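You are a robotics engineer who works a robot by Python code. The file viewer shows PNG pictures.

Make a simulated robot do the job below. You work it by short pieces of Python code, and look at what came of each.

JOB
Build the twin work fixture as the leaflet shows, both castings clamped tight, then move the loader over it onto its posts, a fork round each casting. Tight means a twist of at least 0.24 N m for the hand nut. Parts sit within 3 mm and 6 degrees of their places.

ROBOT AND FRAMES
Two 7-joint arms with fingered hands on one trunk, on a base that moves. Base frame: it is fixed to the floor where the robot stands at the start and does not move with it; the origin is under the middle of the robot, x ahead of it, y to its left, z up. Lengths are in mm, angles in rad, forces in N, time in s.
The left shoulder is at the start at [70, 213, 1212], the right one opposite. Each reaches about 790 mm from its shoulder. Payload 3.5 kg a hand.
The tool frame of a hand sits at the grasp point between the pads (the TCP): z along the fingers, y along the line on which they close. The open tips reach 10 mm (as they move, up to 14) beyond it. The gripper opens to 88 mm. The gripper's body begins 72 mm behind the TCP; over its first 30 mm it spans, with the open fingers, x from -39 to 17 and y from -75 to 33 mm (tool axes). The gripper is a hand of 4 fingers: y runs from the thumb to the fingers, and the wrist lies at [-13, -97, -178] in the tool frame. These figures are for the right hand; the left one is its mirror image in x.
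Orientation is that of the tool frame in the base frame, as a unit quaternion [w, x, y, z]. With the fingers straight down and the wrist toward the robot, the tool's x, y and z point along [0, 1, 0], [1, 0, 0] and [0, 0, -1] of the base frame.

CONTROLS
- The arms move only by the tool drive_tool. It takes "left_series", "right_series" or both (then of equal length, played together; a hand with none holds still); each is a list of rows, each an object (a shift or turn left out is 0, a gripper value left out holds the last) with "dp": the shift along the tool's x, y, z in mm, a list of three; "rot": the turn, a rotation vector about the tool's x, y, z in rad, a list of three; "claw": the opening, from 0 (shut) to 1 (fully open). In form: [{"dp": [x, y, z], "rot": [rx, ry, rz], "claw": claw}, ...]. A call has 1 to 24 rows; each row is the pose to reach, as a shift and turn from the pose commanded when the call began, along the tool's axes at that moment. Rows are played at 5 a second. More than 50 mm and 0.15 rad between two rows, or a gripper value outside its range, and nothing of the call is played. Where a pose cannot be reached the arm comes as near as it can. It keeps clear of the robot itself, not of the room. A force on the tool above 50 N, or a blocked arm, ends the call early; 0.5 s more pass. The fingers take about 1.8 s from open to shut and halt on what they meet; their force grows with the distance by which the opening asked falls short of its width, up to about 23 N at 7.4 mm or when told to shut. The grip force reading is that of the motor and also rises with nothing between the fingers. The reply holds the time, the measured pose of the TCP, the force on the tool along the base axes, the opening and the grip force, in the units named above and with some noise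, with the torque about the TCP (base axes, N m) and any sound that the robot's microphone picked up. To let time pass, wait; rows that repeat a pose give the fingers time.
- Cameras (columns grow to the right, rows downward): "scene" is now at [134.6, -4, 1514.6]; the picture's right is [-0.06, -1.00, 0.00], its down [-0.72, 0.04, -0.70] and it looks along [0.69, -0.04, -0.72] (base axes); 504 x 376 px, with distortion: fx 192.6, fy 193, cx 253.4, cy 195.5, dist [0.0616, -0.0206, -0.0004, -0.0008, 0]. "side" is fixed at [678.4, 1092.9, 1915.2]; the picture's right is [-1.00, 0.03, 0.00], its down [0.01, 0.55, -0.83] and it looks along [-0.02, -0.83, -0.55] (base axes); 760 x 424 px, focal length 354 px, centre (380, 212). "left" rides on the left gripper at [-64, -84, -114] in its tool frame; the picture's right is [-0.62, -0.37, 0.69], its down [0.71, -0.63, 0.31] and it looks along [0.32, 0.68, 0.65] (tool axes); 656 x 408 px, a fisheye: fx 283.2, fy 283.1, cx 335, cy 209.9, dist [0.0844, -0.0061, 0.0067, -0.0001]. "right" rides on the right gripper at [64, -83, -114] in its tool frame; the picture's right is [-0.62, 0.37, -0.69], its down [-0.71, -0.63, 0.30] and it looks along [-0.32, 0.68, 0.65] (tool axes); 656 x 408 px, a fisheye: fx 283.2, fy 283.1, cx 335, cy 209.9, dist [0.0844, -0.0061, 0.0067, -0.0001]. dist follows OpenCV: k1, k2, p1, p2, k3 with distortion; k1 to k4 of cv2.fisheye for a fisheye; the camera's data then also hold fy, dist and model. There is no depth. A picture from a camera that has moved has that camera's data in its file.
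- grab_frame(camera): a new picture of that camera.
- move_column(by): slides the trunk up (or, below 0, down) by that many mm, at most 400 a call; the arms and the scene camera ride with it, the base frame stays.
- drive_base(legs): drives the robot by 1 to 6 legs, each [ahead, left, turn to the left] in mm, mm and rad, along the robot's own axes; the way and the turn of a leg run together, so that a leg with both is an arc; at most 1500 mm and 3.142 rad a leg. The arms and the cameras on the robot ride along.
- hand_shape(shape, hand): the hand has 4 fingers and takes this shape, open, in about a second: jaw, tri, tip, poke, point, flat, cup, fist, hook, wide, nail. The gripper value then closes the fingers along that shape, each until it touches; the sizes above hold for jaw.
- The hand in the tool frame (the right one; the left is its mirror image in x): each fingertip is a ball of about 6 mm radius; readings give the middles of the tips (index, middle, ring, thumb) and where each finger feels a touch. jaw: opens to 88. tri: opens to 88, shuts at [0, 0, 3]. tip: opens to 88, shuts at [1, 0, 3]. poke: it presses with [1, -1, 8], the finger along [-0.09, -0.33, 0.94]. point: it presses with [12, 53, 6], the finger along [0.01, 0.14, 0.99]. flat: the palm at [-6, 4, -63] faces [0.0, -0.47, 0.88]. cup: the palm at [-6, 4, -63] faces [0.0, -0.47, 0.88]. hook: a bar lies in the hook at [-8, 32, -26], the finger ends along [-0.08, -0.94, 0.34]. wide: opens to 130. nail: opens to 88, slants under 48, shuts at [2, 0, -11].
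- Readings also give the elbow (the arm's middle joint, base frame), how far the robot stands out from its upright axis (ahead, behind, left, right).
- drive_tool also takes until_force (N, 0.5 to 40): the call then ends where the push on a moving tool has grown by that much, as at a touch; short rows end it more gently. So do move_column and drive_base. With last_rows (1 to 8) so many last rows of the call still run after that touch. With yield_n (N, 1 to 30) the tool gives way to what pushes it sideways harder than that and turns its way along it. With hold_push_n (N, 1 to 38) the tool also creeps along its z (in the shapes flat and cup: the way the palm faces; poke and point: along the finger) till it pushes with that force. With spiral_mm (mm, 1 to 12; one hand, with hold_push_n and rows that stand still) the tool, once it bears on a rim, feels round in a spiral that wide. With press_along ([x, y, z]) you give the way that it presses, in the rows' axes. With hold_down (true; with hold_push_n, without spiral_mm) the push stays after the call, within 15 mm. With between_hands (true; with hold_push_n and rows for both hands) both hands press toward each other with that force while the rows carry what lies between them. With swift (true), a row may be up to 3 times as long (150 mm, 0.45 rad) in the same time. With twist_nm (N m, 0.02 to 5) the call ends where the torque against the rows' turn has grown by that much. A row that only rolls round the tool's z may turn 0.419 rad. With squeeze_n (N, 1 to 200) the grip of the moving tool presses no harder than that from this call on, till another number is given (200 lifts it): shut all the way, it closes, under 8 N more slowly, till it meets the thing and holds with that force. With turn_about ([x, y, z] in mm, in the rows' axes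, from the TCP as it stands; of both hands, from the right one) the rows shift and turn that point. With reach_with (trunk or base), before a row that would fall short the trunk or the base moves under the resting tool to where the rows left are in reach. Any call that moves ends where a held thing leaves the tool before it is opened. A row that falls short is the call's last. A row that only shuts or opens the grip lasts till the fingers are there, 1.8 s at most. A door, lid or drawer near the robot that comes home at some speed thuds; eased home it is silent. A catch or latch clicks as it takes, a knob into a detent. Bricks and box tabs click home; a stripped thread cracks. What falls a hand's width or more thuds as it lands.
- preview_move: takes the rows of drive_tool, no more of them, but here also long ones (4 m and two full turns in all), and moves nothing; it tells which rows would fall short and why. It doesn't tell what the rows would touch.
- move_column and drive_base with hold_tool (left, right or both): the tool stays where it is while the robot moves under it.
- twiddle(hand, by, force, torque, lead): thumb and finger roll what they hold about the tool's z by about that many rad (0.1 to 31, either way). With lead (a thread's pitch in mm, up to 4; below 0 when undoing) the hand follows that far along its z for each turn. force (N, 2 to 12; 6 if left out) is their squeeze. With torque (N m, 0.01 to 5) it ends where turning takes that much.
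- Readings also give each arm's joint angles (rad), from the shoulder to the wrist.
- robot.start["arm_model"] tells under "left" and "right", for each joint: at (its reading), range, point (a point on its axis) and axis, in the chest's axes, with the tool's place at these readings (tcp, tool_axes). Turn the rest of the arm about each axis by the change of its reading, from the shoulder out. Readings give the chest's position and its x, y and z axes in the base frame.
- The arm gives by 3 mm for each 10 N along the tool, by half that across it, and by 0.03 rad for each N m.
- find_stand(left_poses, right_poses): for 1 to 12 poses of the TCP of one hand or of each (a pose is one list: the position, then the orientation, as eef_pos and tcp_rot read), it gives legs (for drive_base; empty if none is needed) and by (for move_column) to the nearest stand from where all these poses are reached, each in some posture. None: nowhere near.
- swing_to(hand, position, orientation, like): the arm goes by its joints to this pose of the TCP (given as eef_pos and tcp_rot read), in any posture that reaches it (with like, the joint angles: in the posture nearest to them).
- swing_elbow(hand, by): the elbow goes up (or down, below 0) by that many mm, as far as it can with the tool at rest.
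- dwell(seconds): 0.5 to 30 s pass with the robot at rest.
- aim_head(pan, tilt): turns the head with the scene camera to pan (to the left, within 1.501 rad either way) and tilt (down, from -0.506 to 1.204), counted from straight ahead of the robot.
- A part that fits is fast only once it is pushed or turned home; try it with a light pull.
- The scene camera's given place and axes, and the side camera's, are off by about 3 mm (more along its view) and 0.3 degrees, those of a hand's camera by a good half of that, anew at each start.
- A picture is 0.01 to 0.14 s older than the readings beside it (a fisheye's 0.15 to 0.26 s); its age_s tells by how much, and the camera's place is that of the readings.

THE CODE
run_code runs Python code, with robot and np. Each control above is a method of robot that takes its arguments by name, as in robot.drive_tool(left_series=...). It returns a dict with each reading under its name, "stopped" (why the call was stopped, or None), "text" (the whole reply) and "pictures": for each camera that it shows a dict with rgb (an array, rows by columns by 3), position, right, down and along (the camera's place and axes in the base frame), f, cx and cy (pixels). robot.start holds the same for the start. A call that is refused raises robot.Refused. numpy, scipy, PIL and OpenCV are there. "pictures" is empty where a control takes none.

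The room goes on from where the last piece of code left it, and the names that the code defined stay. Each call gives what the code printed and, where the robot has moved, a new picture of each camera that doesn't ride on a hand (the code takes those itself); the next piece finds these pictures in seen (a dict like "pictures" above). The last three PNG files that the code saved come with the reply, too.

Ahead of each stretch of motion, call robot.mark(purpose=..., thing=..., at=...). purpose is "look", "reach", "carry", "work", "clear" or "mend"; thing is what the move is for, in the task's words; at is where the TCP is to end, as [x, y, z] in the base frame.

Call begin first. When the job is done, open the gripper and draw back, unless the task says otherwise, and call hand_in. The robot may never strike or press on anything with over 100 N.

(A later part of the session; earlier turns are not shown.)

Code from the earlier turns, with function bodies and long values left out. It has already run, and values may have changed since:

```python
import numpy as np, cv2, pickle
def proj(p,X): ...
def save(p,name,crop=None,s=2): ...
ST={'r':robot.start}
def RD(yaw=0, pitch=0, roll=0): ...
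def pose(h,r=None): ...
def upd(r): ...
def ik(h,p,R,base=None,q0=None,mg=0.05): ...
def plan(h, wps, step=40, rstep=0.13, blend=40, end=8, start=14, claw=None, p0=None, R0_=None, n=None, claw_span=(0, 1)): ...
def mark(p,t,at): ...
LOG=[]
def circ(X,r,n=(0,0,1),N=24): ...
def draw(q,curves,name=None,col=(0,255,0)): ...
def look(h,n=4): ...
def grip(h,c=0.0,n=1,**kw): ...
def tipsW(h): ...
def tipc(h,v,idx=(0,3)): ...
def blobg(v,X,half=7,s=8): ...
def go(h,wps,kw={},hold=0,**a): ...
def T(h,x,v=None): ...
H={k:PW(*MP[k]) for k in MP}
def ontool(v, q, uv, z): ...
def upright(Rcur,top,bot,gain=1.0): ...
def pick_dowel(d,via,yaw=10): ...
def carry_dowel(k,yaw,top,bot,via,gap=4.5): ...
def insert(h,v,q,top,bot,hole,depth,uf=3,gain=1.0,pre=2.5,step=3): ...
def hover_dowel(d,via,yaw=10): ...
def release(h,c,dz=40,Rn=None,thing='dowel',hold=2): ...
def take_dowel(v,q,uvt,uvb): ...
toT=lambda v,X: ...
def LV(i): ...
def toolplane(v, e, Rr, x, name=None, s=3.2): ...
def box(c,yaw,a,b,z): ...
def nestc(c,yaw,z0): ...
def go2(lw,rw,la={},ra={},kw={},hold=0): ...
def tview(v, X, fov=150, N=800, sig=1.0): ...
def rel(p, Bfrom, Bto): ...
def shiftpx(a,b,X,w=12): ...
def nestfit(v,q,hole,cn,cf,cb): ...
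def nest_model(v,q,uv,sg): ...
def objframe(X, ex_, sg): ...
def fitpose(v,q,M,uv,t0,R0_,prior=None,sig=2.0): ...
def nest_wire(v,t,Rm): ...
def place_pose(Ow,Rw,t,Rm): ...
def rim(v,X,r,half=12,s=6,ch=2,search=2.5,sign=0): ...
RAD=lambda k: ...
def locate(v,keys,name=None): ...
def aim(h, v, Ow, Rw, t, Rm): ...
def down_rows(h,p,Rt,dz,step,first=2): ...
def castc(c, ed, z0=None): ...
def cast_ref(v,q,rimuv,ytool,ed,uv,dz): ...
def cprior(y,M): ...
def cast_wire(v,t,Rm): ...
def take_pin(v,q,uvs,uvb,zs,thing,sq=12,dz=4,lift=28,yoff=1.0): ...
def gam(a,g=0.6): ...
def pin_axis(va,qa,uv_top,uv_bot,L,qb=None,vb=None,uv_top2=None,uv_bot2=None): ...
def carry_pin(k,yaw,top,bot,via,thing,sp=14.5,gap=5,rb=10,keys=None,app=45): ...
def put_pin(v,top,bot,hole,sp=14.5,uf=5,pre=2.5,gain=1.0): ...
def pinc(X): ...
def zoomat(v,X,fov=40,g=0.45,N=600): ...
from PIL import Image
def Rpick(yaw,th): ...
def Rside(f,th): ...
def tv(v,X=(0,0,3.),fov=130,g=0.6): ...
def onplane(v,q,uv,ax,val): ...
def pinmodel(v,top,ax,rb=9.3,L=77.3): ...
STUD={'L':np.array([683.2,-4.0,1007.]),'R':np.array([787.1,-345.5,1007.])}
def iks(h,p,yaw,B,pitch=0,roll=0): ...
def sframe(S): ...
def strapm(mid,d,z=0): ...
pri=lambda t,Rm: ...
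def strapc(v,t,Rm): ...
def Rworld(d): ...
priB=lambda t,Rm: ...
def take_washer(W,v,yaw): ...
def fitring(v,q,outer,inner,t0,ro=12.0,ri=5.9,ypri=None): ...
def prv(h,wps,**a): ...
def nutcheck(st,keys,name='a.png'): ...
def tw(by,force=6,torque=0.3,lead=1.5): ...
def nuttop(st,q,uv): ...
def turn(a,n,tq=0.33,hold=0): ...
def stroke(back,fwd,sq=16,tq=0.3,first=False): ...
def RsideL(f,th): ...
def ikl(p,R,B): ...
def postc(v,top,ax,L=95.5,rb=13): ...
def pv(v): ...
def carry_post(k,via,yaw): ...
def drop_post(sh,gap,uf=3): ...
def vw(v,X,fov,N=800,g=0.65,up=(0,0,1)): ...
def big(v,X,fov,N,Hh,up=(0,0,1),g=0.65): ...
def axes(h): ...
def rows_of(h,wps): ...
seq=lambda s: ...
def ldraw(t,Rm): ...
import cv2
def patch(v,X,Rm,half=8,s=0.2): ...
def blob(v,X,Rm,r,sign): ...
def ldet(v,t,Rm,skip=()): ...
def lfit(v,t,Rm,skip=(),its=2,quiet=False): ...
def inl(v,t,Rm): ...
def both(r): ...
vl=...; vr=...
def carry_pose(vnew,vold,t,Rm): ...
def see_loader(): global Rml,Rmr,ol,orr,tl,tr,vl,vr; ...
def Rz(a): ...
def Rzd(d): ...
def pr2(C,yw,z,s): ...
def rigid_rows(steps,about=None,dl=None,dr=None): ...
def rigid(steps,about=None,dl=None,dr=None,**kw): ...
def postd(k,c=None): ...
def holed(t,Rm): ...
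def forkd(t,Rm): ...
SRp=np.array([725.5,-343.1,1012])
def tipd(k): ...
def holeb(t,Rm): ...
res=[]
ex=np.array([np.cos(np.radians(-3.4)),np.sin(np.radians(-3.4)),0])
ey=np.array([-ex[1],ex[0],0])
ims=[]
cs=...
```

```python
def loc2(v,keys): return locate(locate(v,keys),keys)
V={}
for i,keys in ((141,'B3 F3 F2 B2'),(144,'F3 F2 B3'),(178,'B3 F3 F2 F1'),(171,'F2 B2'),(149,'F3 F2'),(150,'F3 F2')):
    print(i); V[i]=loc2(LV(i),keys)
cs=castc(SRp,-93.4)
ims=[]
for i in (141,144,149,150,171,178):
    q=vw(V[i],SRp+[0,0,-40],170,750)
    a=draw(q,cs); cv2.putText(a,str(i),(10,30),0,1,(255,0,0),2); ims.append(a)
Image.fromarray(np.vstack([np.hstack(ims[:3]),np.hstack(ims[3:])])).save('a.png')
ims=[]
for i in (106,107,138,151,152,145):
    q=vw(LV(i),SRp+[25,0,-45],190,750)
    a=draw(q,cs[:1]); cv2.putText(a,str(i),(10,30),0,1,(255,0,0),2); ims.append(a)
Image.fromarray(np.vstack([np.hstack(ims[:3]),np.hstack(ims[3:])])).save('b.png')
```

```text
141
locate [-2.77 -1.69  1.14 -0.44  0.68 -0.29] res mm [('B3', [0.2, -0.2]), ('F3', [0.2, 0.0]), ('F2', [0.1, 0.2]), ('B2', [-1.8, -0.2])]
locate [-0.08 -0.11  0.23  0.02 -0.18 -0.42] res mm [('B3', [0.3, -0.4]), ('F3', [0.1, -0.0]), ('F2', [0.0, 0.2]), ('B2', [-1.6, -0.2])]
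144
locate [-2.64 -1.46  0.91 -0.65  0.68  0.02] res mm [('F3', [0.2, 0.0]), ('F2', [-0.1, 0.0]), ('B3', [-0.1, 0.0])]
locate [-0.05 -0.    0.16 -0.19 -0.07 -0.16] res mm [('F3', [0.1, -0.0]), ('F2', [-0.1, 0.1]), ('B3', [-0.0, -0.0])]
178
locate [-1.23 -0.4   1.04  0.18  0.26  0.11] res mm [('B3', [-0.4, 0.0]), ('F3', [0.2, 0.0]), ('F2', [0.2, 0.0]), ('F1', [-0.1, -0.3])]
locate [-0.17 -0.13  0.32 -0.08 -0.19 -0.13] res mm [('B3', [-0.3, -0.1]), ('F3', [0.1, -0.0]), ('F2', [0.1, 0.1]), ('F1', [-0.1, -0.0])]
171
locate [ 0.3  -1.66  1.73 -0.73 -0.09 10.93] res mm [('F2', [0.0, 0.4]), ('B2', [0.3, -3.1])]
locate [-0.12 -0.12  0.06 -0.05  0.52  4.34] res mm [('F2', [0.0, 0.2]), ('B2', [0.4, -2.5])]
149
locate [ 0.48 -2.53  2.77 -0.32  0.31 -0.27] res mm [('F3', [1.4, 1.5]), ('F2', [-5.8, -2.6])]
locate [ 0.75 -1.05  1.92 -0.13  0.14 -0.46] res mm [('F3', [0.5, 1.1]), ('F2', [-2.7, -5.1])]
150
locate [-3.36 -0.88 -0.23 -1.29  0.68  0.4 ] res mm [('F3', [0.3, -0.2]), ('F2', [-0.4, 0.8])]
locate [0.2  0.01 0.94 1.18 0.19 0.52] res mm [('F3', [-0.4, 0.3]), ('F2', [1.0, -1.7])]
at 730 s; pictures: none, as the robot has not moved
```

View /workdir/runs/start0/a.png

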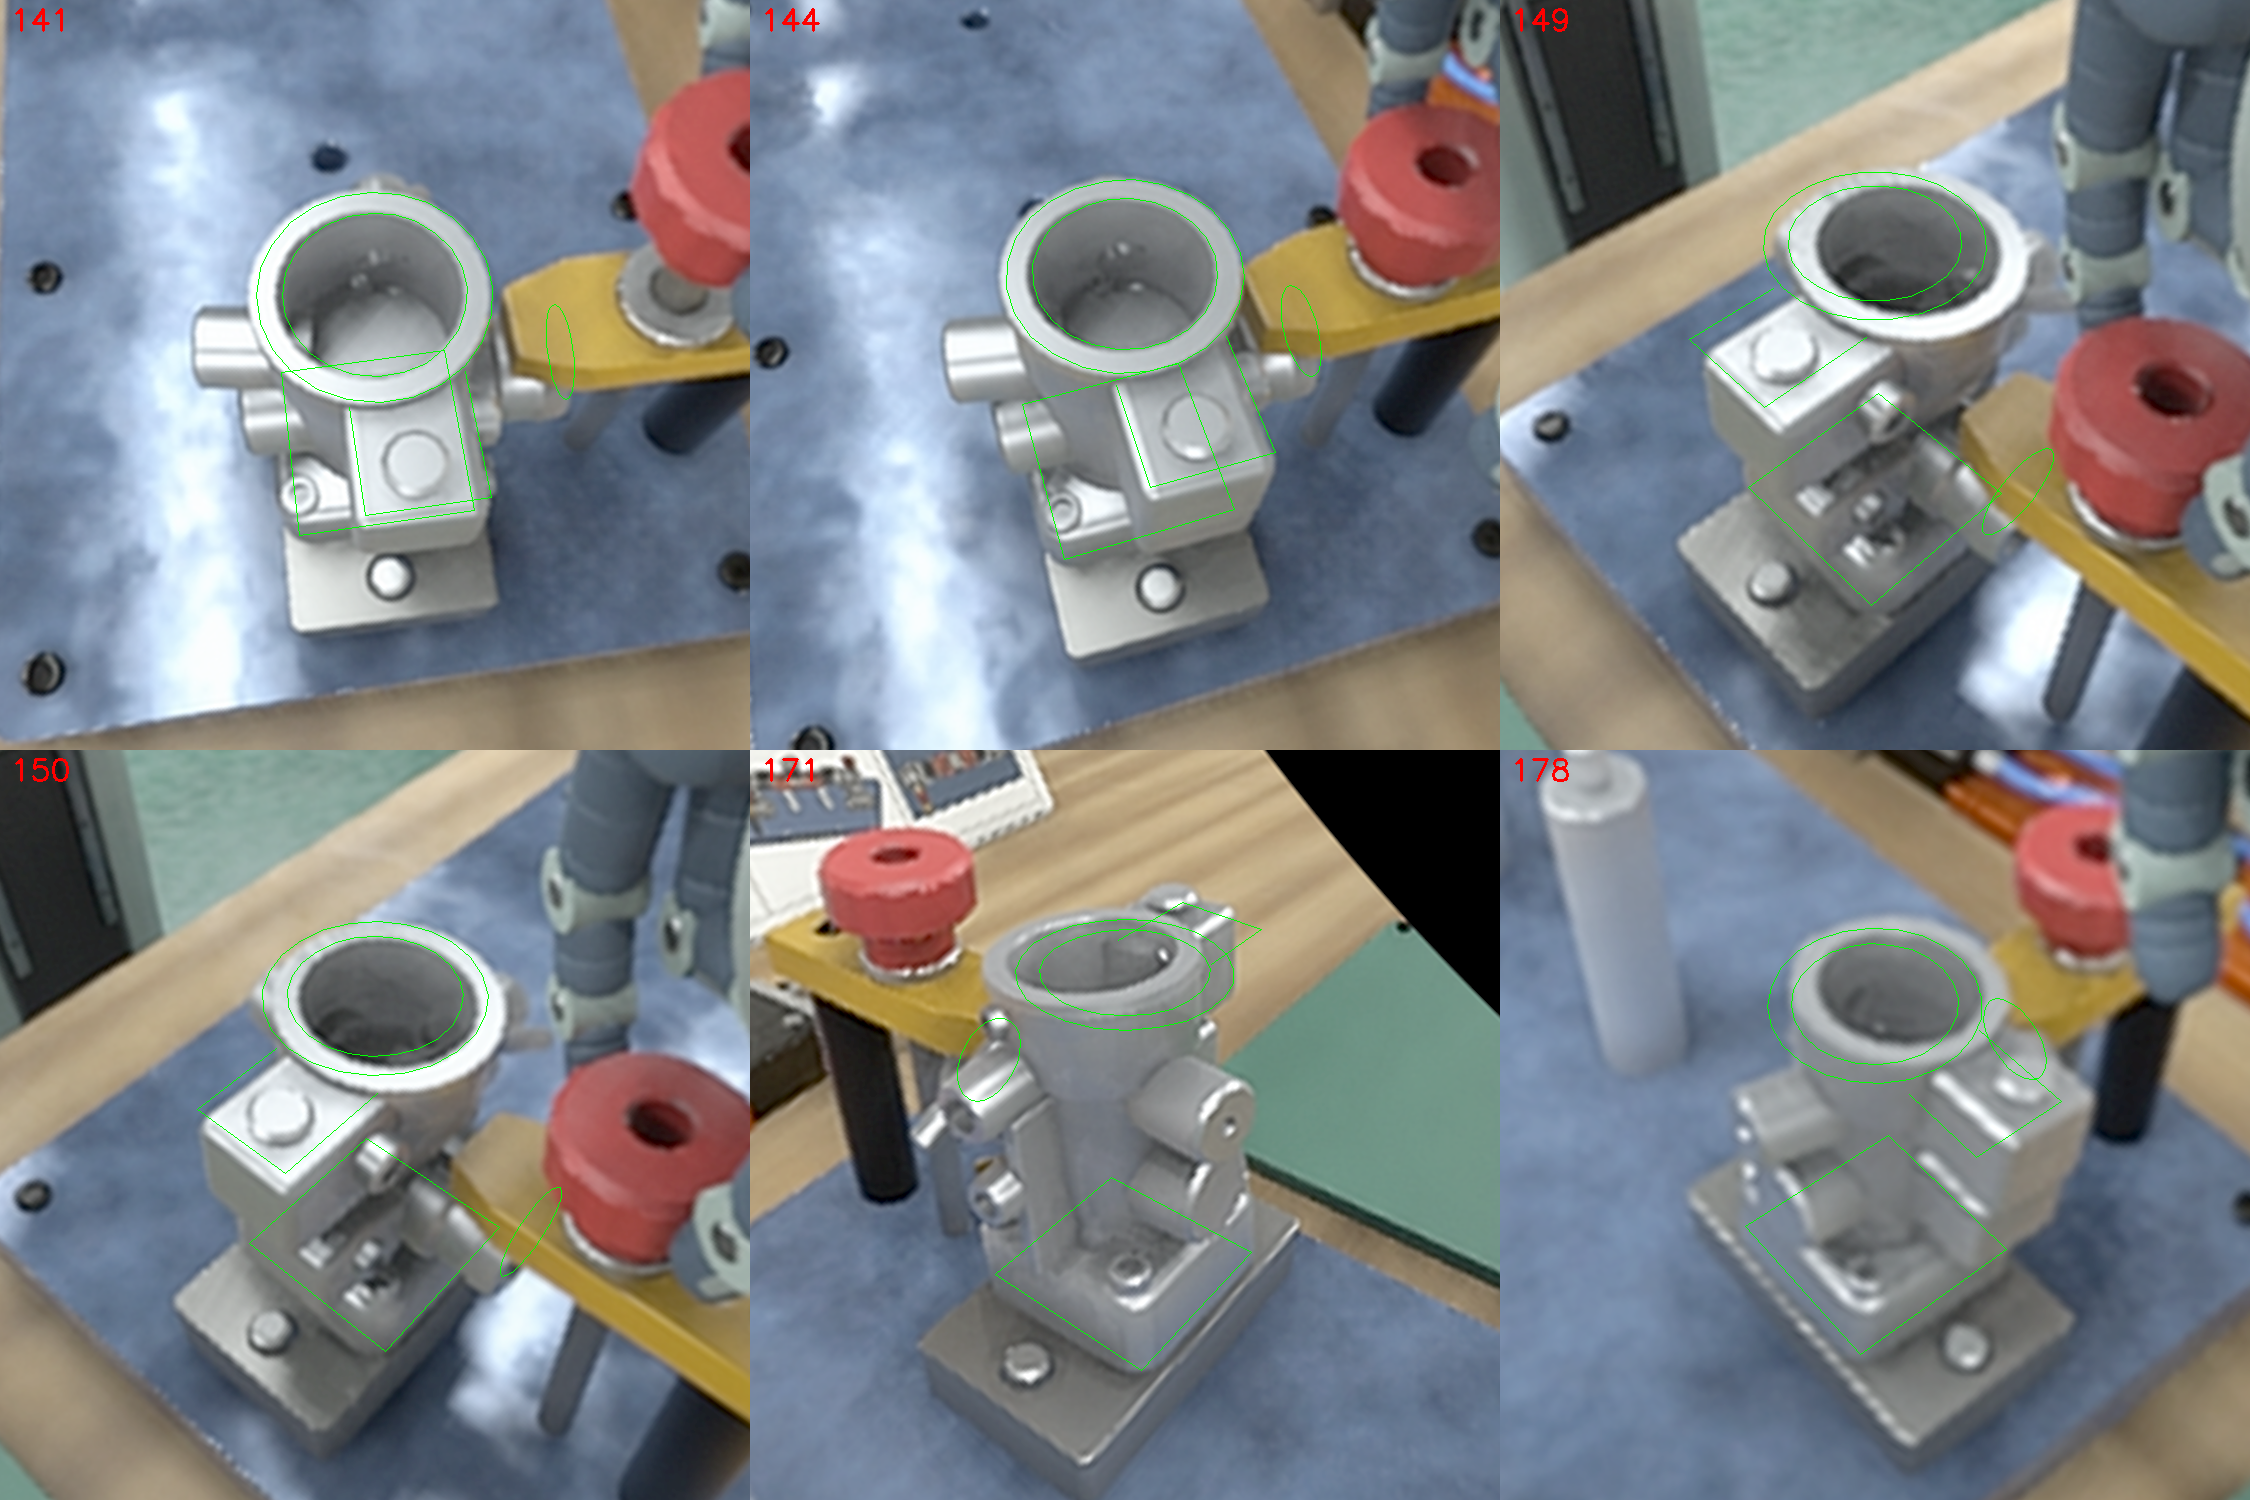

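View /workdir/runs/start0/b.png

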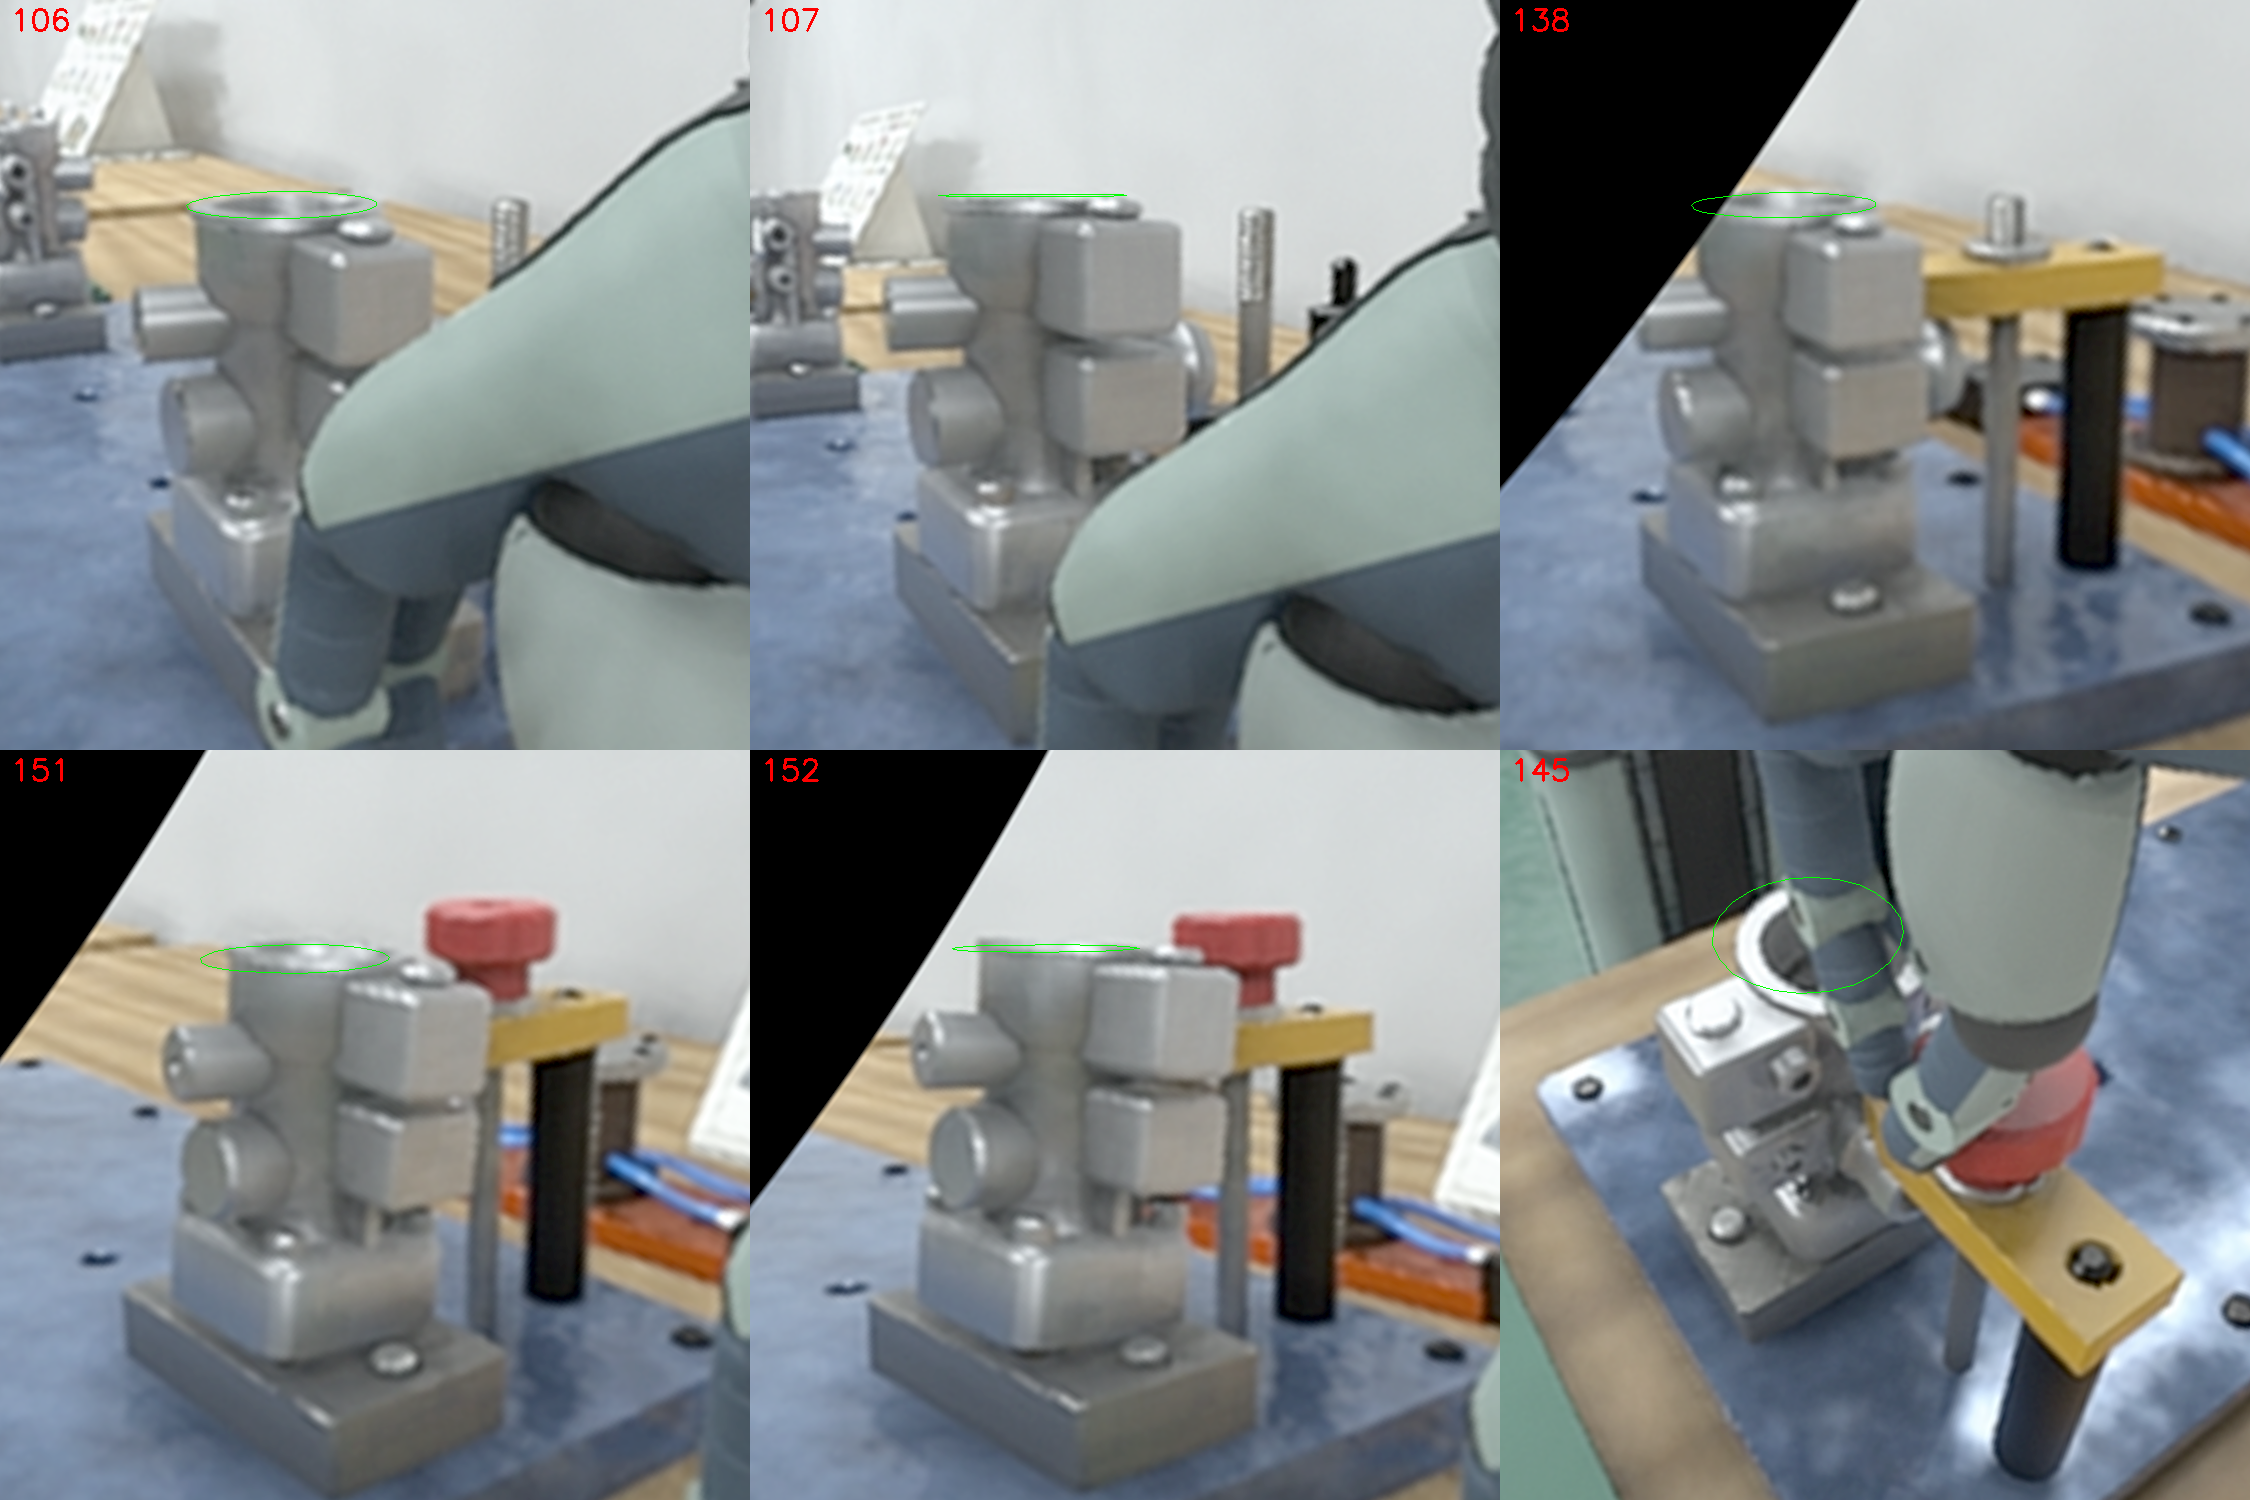

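```python
import linecache
ks=sorted([k for k in linecache.cache if k.startswith('code')],key=lambda s:int(s[4:])); print(ks)
for i in range(139,152):
    v=LV(i); R=v['Rt']; print(i,LOG[i][0],v['eef'].round(1),'yaw',round(np.degrees(np.arctan2(R[1,1],R[0,1])),1), R[:,2].round(3))
hit=[k for k in ks if 'twist_nm' in ''.join(linecache.getlines(k)) or 'twiddle' in ''.join(linecache.getlines(k))]
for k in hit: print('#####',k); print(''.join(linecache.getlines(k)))
```

```text
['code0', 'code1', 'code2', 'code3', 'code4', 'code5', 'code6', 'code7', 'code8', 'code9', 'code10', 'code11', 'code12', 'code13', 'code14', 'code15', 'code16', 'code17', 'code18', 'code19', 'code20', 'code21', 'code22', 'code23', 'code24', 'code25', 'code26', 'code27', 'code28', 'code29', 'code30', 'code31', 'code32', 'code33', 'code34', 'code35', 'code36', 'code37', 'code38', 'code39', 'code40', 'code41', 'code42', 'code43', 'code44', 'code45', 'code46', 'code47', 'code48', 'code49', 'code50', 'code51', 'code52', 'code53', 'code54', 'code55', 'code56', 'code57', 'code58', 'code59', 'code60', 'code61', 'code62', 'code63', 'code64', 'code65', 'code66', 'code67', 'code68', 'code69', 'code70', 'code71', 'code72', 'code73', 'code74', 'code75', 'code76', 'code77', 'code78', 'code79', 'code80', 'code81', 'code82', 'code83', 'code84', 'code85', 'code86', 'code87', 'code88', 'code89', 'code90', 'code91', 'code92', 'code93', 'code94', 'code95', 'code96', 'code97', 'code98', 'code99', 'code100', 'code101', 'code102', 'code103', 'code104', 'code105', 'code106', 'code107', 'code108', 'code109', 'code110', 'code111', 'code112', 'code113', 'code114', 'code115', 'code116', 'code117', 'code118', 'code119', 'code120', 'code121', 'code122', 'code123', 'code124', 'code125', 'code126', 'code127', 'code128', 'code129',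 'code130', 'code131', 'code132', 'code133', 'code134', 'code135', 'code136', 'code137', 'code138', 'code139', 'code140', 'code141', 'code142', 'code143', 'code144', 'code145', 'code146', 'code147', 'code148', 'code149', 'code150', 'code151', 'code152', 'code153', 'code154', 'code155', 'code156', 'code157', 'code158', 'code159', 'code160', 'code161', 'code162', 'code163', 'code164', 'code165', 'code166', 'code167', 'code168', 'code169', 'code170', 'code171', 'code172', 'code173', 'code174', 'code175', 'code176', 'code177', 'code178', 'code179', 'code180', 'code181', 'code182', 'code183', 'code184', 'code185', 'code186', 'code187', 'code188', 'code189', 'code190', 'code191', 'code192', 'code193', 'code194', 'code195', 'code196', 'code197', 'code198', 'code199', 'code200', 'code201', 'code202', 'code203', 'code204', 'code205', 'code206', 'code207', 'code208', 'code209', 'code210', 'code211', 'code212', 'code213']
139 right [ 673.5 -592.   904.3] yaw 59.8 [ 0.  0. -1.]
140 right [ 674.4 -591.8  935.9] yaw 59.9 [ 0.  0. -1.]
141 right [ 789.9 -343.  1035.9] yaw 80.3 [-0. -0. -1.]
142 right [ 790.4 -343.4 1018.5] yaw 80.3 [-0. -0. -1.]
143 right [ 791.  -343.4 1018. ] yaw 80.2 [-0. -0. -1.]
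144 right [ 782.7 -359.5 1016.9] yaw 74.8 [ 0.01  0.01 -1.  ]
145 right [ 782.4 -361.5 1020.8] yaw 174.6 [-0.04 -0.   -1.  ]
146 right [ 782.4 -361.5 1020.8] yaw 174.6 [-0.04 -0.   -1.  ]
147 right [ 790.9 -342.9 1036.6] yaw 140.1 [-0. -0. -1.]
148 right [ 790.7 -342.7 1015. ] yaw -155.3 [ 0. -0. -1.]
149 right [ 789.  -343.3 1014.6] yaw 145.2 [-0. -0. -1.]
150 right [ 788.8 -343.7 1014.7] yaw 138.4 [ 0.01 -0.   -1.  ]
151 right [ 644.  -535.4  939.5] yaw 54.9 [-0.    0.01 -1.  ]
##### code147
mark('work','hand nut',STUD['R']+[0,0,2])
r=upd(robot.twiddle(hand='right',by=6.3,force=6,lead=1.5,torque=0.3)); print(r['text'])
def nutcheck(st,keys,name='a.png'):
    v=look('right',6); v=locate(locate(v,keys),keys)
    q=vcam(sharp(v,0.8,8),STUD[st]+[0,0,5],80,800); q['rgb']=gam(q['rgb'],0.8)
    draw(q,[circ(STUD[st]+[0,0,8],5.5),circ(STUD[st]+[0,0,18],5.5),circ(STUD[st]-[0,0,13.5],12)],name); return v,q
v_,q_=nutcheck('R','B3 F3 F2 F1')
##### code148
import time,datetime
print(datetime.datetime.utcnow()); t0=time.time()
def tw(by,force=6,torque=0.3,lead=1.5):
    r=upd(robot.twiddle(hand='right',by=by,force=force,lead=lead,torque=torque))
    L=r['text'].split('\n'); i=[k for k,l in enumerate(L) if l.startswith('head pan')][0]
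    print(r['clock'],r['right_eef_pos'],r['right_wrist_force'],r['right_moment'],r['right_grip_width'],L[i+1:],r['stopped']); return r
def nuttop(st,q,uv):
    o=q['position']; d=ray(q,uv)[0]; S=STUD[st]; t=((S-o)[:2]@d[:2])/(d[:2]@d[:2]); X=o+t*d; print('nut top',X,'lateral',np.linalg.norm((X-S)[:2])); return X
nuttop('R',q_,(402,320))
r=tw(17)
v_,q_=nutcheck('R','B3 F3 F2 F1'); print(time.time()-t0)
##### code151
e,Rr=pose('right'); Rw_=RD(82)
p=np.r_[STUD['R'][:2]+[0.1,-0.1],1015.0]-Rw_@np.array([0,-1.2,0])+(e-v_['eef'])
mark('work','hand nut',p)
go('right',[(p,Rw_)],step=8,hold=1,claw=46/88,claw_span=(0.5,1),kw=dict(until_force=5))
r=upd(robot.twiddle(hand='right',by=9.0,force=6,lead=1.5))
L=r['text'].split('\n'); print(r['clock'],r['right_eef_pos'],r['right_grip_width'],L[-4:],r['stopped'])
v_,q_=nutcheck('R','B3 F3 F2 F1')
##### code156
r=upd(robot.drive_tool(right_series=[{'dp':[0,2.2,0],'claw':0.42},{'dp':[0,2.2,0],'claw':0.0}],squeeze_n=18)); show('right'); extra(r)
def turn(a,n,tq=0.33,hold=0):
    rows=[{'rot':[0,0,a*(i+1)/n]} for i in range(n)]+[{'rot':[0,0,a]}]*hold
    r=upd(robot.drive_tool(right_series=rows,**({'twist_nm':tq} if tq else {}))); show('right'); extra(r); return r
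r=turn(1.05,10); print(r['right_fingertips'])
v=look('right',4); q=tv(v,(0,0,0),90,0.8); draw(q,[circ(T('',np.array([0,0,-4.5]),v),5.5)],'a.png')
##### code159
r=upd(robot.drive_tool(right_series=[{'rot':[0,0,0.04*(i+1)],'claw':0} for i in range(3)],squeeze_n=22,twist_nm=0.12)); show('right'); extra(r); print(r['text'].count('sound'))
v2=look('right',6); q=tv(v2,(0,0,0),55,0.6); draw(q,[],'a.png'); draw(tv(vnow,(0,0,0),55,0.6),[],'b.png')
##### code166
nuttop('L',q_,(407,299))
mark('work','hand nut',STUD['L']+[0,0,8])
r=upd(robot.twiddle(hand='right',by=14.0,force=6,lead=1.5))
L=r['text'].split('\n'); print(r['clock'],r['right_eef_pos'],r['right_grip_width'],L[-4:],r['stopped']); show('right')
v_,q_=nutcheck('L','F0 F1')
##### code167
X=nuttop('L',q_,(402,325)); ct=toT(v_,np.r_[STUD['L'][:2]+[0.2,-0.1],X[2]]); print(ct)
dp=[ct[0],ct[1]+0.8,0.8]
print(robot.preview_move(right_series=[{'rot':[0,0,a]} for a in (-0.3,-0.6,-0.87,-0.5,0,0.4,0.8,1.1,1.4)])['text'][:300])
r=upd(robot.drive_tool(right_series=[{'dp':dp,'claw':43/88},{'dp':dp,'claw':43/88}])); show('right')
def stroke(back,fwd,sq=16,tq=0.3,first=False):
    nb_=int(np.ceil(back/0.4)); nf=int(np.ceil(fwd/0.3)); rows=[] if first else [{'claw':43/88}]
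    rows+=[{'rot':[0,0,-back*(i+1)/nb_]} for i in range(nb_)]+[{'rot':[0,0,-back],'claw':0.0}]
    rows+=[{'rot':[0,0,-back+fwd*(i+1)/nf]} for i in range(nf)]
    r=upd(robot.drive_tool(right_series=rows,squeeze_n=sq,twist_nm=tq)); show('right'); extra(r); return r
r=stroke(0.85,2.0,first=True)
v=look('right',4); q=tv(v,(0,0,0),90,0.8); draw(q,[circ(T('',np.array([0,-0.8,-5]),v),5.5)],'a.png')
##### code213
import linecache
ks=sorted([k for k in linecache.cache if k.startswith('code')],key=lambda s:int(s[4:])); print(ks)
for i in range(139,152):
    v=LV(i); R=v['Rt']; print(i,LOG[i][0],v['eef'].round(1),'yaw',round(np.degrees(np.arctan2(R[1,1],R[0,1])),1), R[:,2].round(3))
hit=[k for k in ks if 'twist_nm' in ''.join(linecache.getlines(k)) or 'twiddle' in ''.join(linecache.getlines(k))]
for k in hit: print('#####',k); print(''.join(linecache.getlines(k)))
at 730 s; pictures: none, as the robot has not moved
```

```python
c0=np.zeros(3); back=ex*190
ps=plan('left',[(np.array([0,0,31.]),RD(0)),(back+[0,0,31],RD(0)),(back+[0,0,-123],RD(0))],p0=c0,R0_=RD(0),step=22,blend=18,start=6,end=6)
steps=[(p,0) for p,R,_ in ps]; print(len(steps)); print([np.round(s[0]).tolist() for s in steps])
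# a rounder far corner: begin to sink once the front edge has passed the heel pin
ps1=plan('left',[(np.array([0,0,30.]),RD(0)),(ex*60+[0,0,31],RD(0))],p0=c0,R0_=RD(0),step=20,blend=12,start=6,end=20)
ps2=plan('left',[(back+[0,0,31],RD(0)),(back+[0,0,-123],RD(0))],p0=ex*60+[0,0,31],R0_=RD(0),step=23,blend=55,start=21,end=6)
steps=[(p,0) for p,R,_ in ps1+ps2]; print(len(steps)); print([np.round(s[0]).tolist() for s in steps])
print(robot.preview_move(**rigid_rows(steps))['text'])
```

```text
19
[[0.0, 0.0, 10.0], [3.0, -0.0, 27.0], [21.0, -1.0, 31.0], [42.0, -3.0, 31.0], [64.0, -4.0, 31.0], [85.0, -5.0, 31.0], [107.0, -6.0, 31.0], [128.0, -8.0, 31.0], [150.0, -9.0, 31.0], [171.0, -10.0, 31.0], [187.0, -11.0, 25.0], [190.0, -11.0, 6.0], [190.0, -11.0, -15.0], [190.0, -11.0, -37.0], [190.0, -11.0, -58.0], [190.0, -11.0, -80.0], [190.0, -11.0, -101.0], [190.0, -11.0, -116.0], [190.0, -11.0, -123.0]]
20
[[0.0, 0.0, 8.0], [1.0, -0.0, 24.0], [13.0, -1.0, 30.0], [30.0, -2.0, 31.0], [48.0, -3.0, 31.0], [60.0, -4.0, 31.0], [77.0, -5.0, 31.0], [99.0, -6.0, 31.0], [121.0, -7.0, 31.0], [143.0, -9.0, 31.0], [162.0, -10.0, 27.0], [175.0, -10.0, 18.0], [184.0, -11.0, 5.0], [189.0, -11.0, -13.0], [190.0, -11.0, -35.0], [190.0, -11.0, -57.0], [190.0, -11.0, -80.0], [190.0, -11.0, -101.0], [190.0, -11.0, -116.0], [190.0, -11.0, -123.0]]
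every row is in reach
left fingertips at the last pose, as now bent (base frame): [[962.0, -90.0, 904.0], [963.0, -75.0, 904.0], [929.0, -59.0, 962.0], [901.0, -79.0, 904.0]]
right fingertips at the last pose, as now bent (base frame): [[952.0, -284.0, 902.0], [951.0, -298.0, 903.0], [914.0, -310.0, 961.0], [890.0, -288.0, 903.0]]
at 730 s; pictures: scene, side
```

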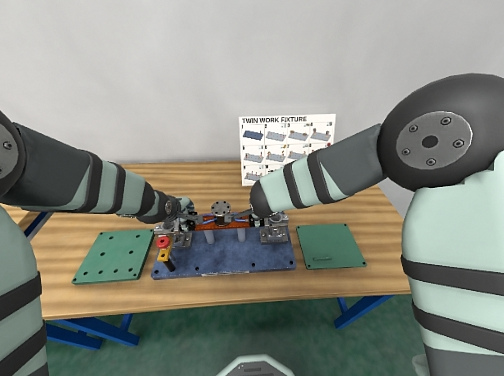

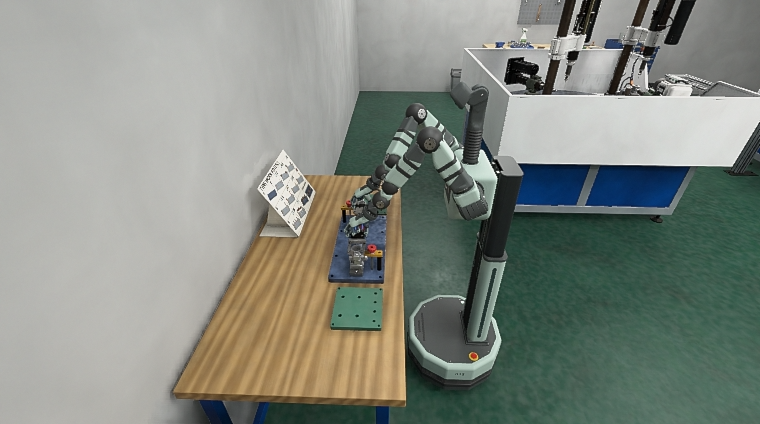

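```python
mark('mend','loader',(pose('left')[0]+back+[0,0,-132]).tolist())
r=rigid(steps)
if not r['stopped']:
    r=rigid([((0,0,-z),0) for z in (2.5,5,7,9,10.5,12,13.5,15)],until_force=5.5)
    see_loader()
    Image.fromarray(np.hstack([gam(vl['rgb'],0.7),gam(vr['rgb'],0.7)])).save('a.png')
B=tuple(ST['r']['robot x, y, heading']); q=np.array(ST['r']['right_joint angles'])
for y_ in range(0,230,20):
    q,er,el=ik('right',np.array([788,-346,1015.]),RD(y_),B,q); print(y_,np.round(q,2),round(er,1),np.round(el))
```

```text
left F [0.4, 1.4, -8.4] M [-0.01, -0.01, 0.03] w 44.0 gf 22.5 touch [[-7.2, 29.3, 2.4], [7.8, 28.3, 4.9], None, [0.0, -28.4, 3.4]] pos [932.6, -80.0, 908.3]
   right F [-0.1, -0.3, -7.4] M [-0.01, 0.02, 0.04] w 44.7 gf 23.4 touch [[7.3, 29.2, 3.8], [-6.3, 29.0, 3.7], None, [0.8, -27.0, 2.6]] pos [920.0, -287.0, 905.7]
  t 735.4 stopped None
   left F [0.5, 1.4, -5.9] M [0.03, -0.06, 0.1] w 43.8 gf 23.1 touch [[-6.9, 28.4, 3.2], [7.7, 27.6, 4.0], None, [0.1, -28.4, 3.4]] pos [930.4, -79.2, 899.8]
   right F [-0.9, -2.5, -4.6] M [-0.01, -0.06, 0.04] w 44.5 gf 22.7 touch [[6.7, 29.2, 4.4], [-7.3, 29.4, 4.2], None, [0.4, -26.6, 2.7]] pos [920.7, -287.5, 895.9]
  t 737.5 stopped stopped in row 8 (right hand): the force on the tool changed by as much as was asked; the commanded pose now lies on the row's line, as far along as the tool got
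n 6 rms px 0.26 t [ 925.15 -184.57  882.02] rot deg [ 0.02  0.14 -2.39]
n 7 rms px 0.41 t [ 925.32 -184.63  880.78] rot deg [-0.28  0.23 -2.83]
TCP in loader [  0.8  105.5   17.76] [-0.11  0.02 -0.79]
TCP in loader [   0.4  -103.04   14.62] [-0.06 -0.05 -0.54]
0 [ 2.36 -0.01  0.39  1.75  0.35  0.02  0.03] 0.0 [ 504. -435. 1404.]
20 [ 2.35  0.1   0.32  1.73  0.09 -0.03 -0.37] 0.0 [ 505. -468. 1400.]
40 [ 2.3   0.17  0.27  1.64 -0.13 -0.21 -0.72] 0.0 [ 511. -490. 1386.]
60 [ 2.22  0.2   0.24  1.48 -0.31 -0.47 -0.97] 0.0 [ 523. -500. 1366.]
80 [ 2.11  0.2   0.25  1.26 -0.46 -0.77 -1.16] 0.0 [ 539. -501. 1337.]
100 [ 1.95  0.19  0.34  0.98 -0.55 -1.11 -1.32] 0.0 [ 556. -497. 1296.]
120 [ 1.78  0.13  0.51  0.65 -0.5  -1.5  -1.57] 0.0 [ 569. -477. 1249.]
140 [ 1.62 -0.07  0.48  0.2  -0.01 -1.89 -2.28] 1.0 [ 574. -417. 1202.]
160 [ 1.65 -0.13  0.33  0.23  0.   -1.96 -2.6 ] 12.6 [ 573. -404. 1209.]
180 [ 1.71 -0.2   0.15  0.32  0.   -1.96 -2.95] 18.0 [ 571. -388. 1223.]
200 [ 1.73 -0.23  0.06  0.36 -0.33 -1.96 -2.95] 18.4 [ 570. -382. 1228.]
220 [ 1.73 -0.26 -0.03  0.36 -0.68 -1.96 -2.95] 16.2 [ 569. -375. 1228.]
at 737 s; pictures: scene, side, a.png
```

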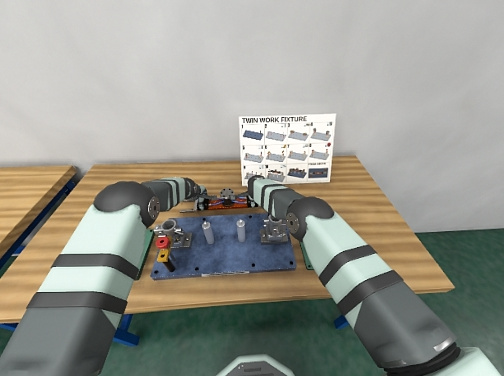

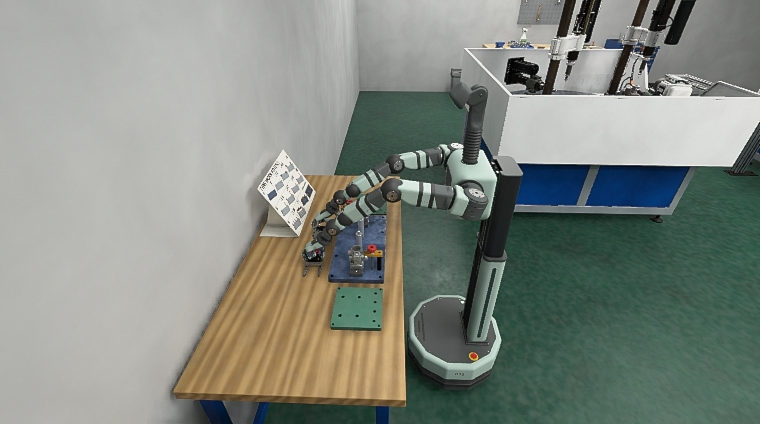

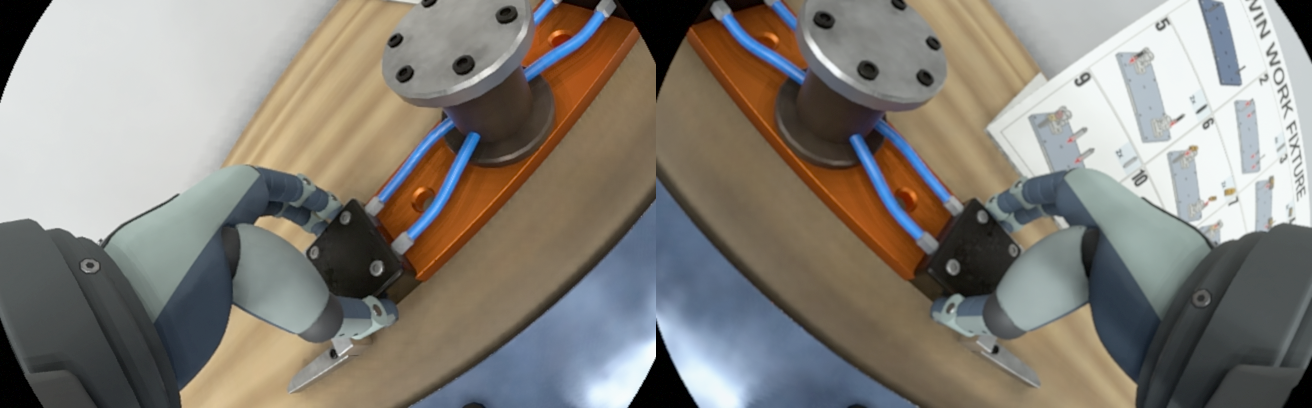

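```python
mark('mend','loader',(pose('right')[0]).tolist())
r=upd(robot.drive_tool(left_series=[{'dp':[0,0,2.2]},{'dp':[0,0,1.0],'claw':0.8}],right_series=[{'dp':[0,0,2.0]},{'dp':[0,0,1.0],'claw':0.8}])); both(r)
```

```text
left F [0.3, 0.2, 0.7] M [-0.02, -0.01, 0.01] w 71.6 gf 0.1 touch None pos [930.8, -80.3, 895.3]
   right F [0.2, 0.6, -0.2] M [0.03, 0.0, 0.0] w 74.4 gf 0.0 touch None pos [919.3, -288.6, 893.9]
  t 739.0 stopped None
at 739 s; pictures: scene, side
```

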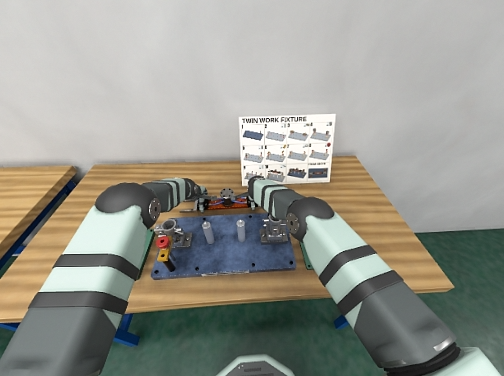

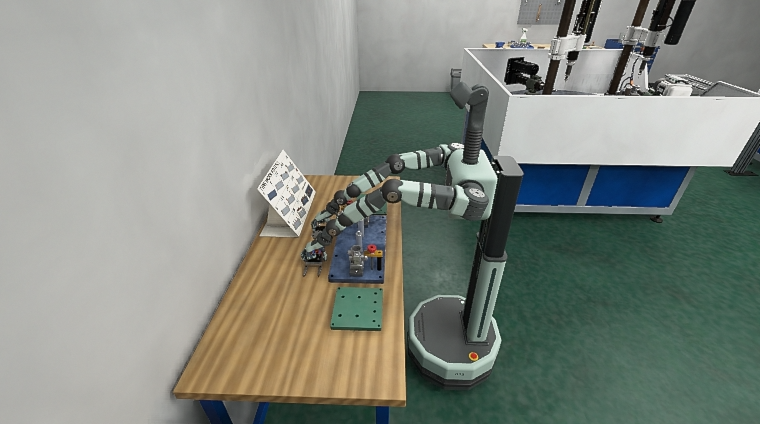

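```python
e,Rr=pose('right'); pn=np.r_[STUD['R'][:2]+[1.0,0.5],1042.]
mark('mend','right hand nut',(pn-[0,0,27]).tolist())
wps=[(np.array([e[0],e[1],1062.]),Rr),(np.r_[pn[:2]+[8,3],1060.],RD(23)),(pn,RD(25))]
if prv('right',wps,blend=35,step=35):
    r=go('right',wps,blend=35,step=35,end=6)
    r=upd(robot.hand_shape(shape='tip',hand='right')); both(r)
    v=look('right',6); save(v,'b.png')
    q_=vw(v,STUD['R']+[-30,0,0],160,1000,g=0.8)
    draw(q_,[circ(np.r_[STUD['R'][:2],1020],5.5),circ(np.r_[STUD['R'][:2],1020],17.6),circ(STUD['R']-[0,0,13.5],12),circ(H['K1']+[0,0,88],4.5)]+castc(SRp,-93.4),'a.png')
    print(STUD)
```

```text
12 every row is in reach
right t 742.6 pos [ 788.4 -346.6 1042.5] yaw 25.2 z [0.002, 0.003, -1.0] F [-0.1, 0.4, 0.3] M [0.0, -0.02, -0.01] w 71.1 gf 0.1 stop None
  > right joints allow a turn about the tool's z of: [1.396, -1.92]
   left F [-0.8, -0.2, 0.1] M [-0.02, 0.01, -0.03] w 70.9 gf 0.1 touch None pos [930.8, -80.6, 895.4]
   right F [0.4, -1.3, 0.1] M [0.01, 0.0, -0.01] w 81.9 gf 0.1 touch None pos [788.4, -347.0, 1042.6]
  t 743.5 stopped None
{'L': array([ 683.2,   -4. , 1007. ]), 'R': array([ 787.7, -346.3, 1007. ])}
at 743 s; pictures: scene, side, b.png, a.png
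```

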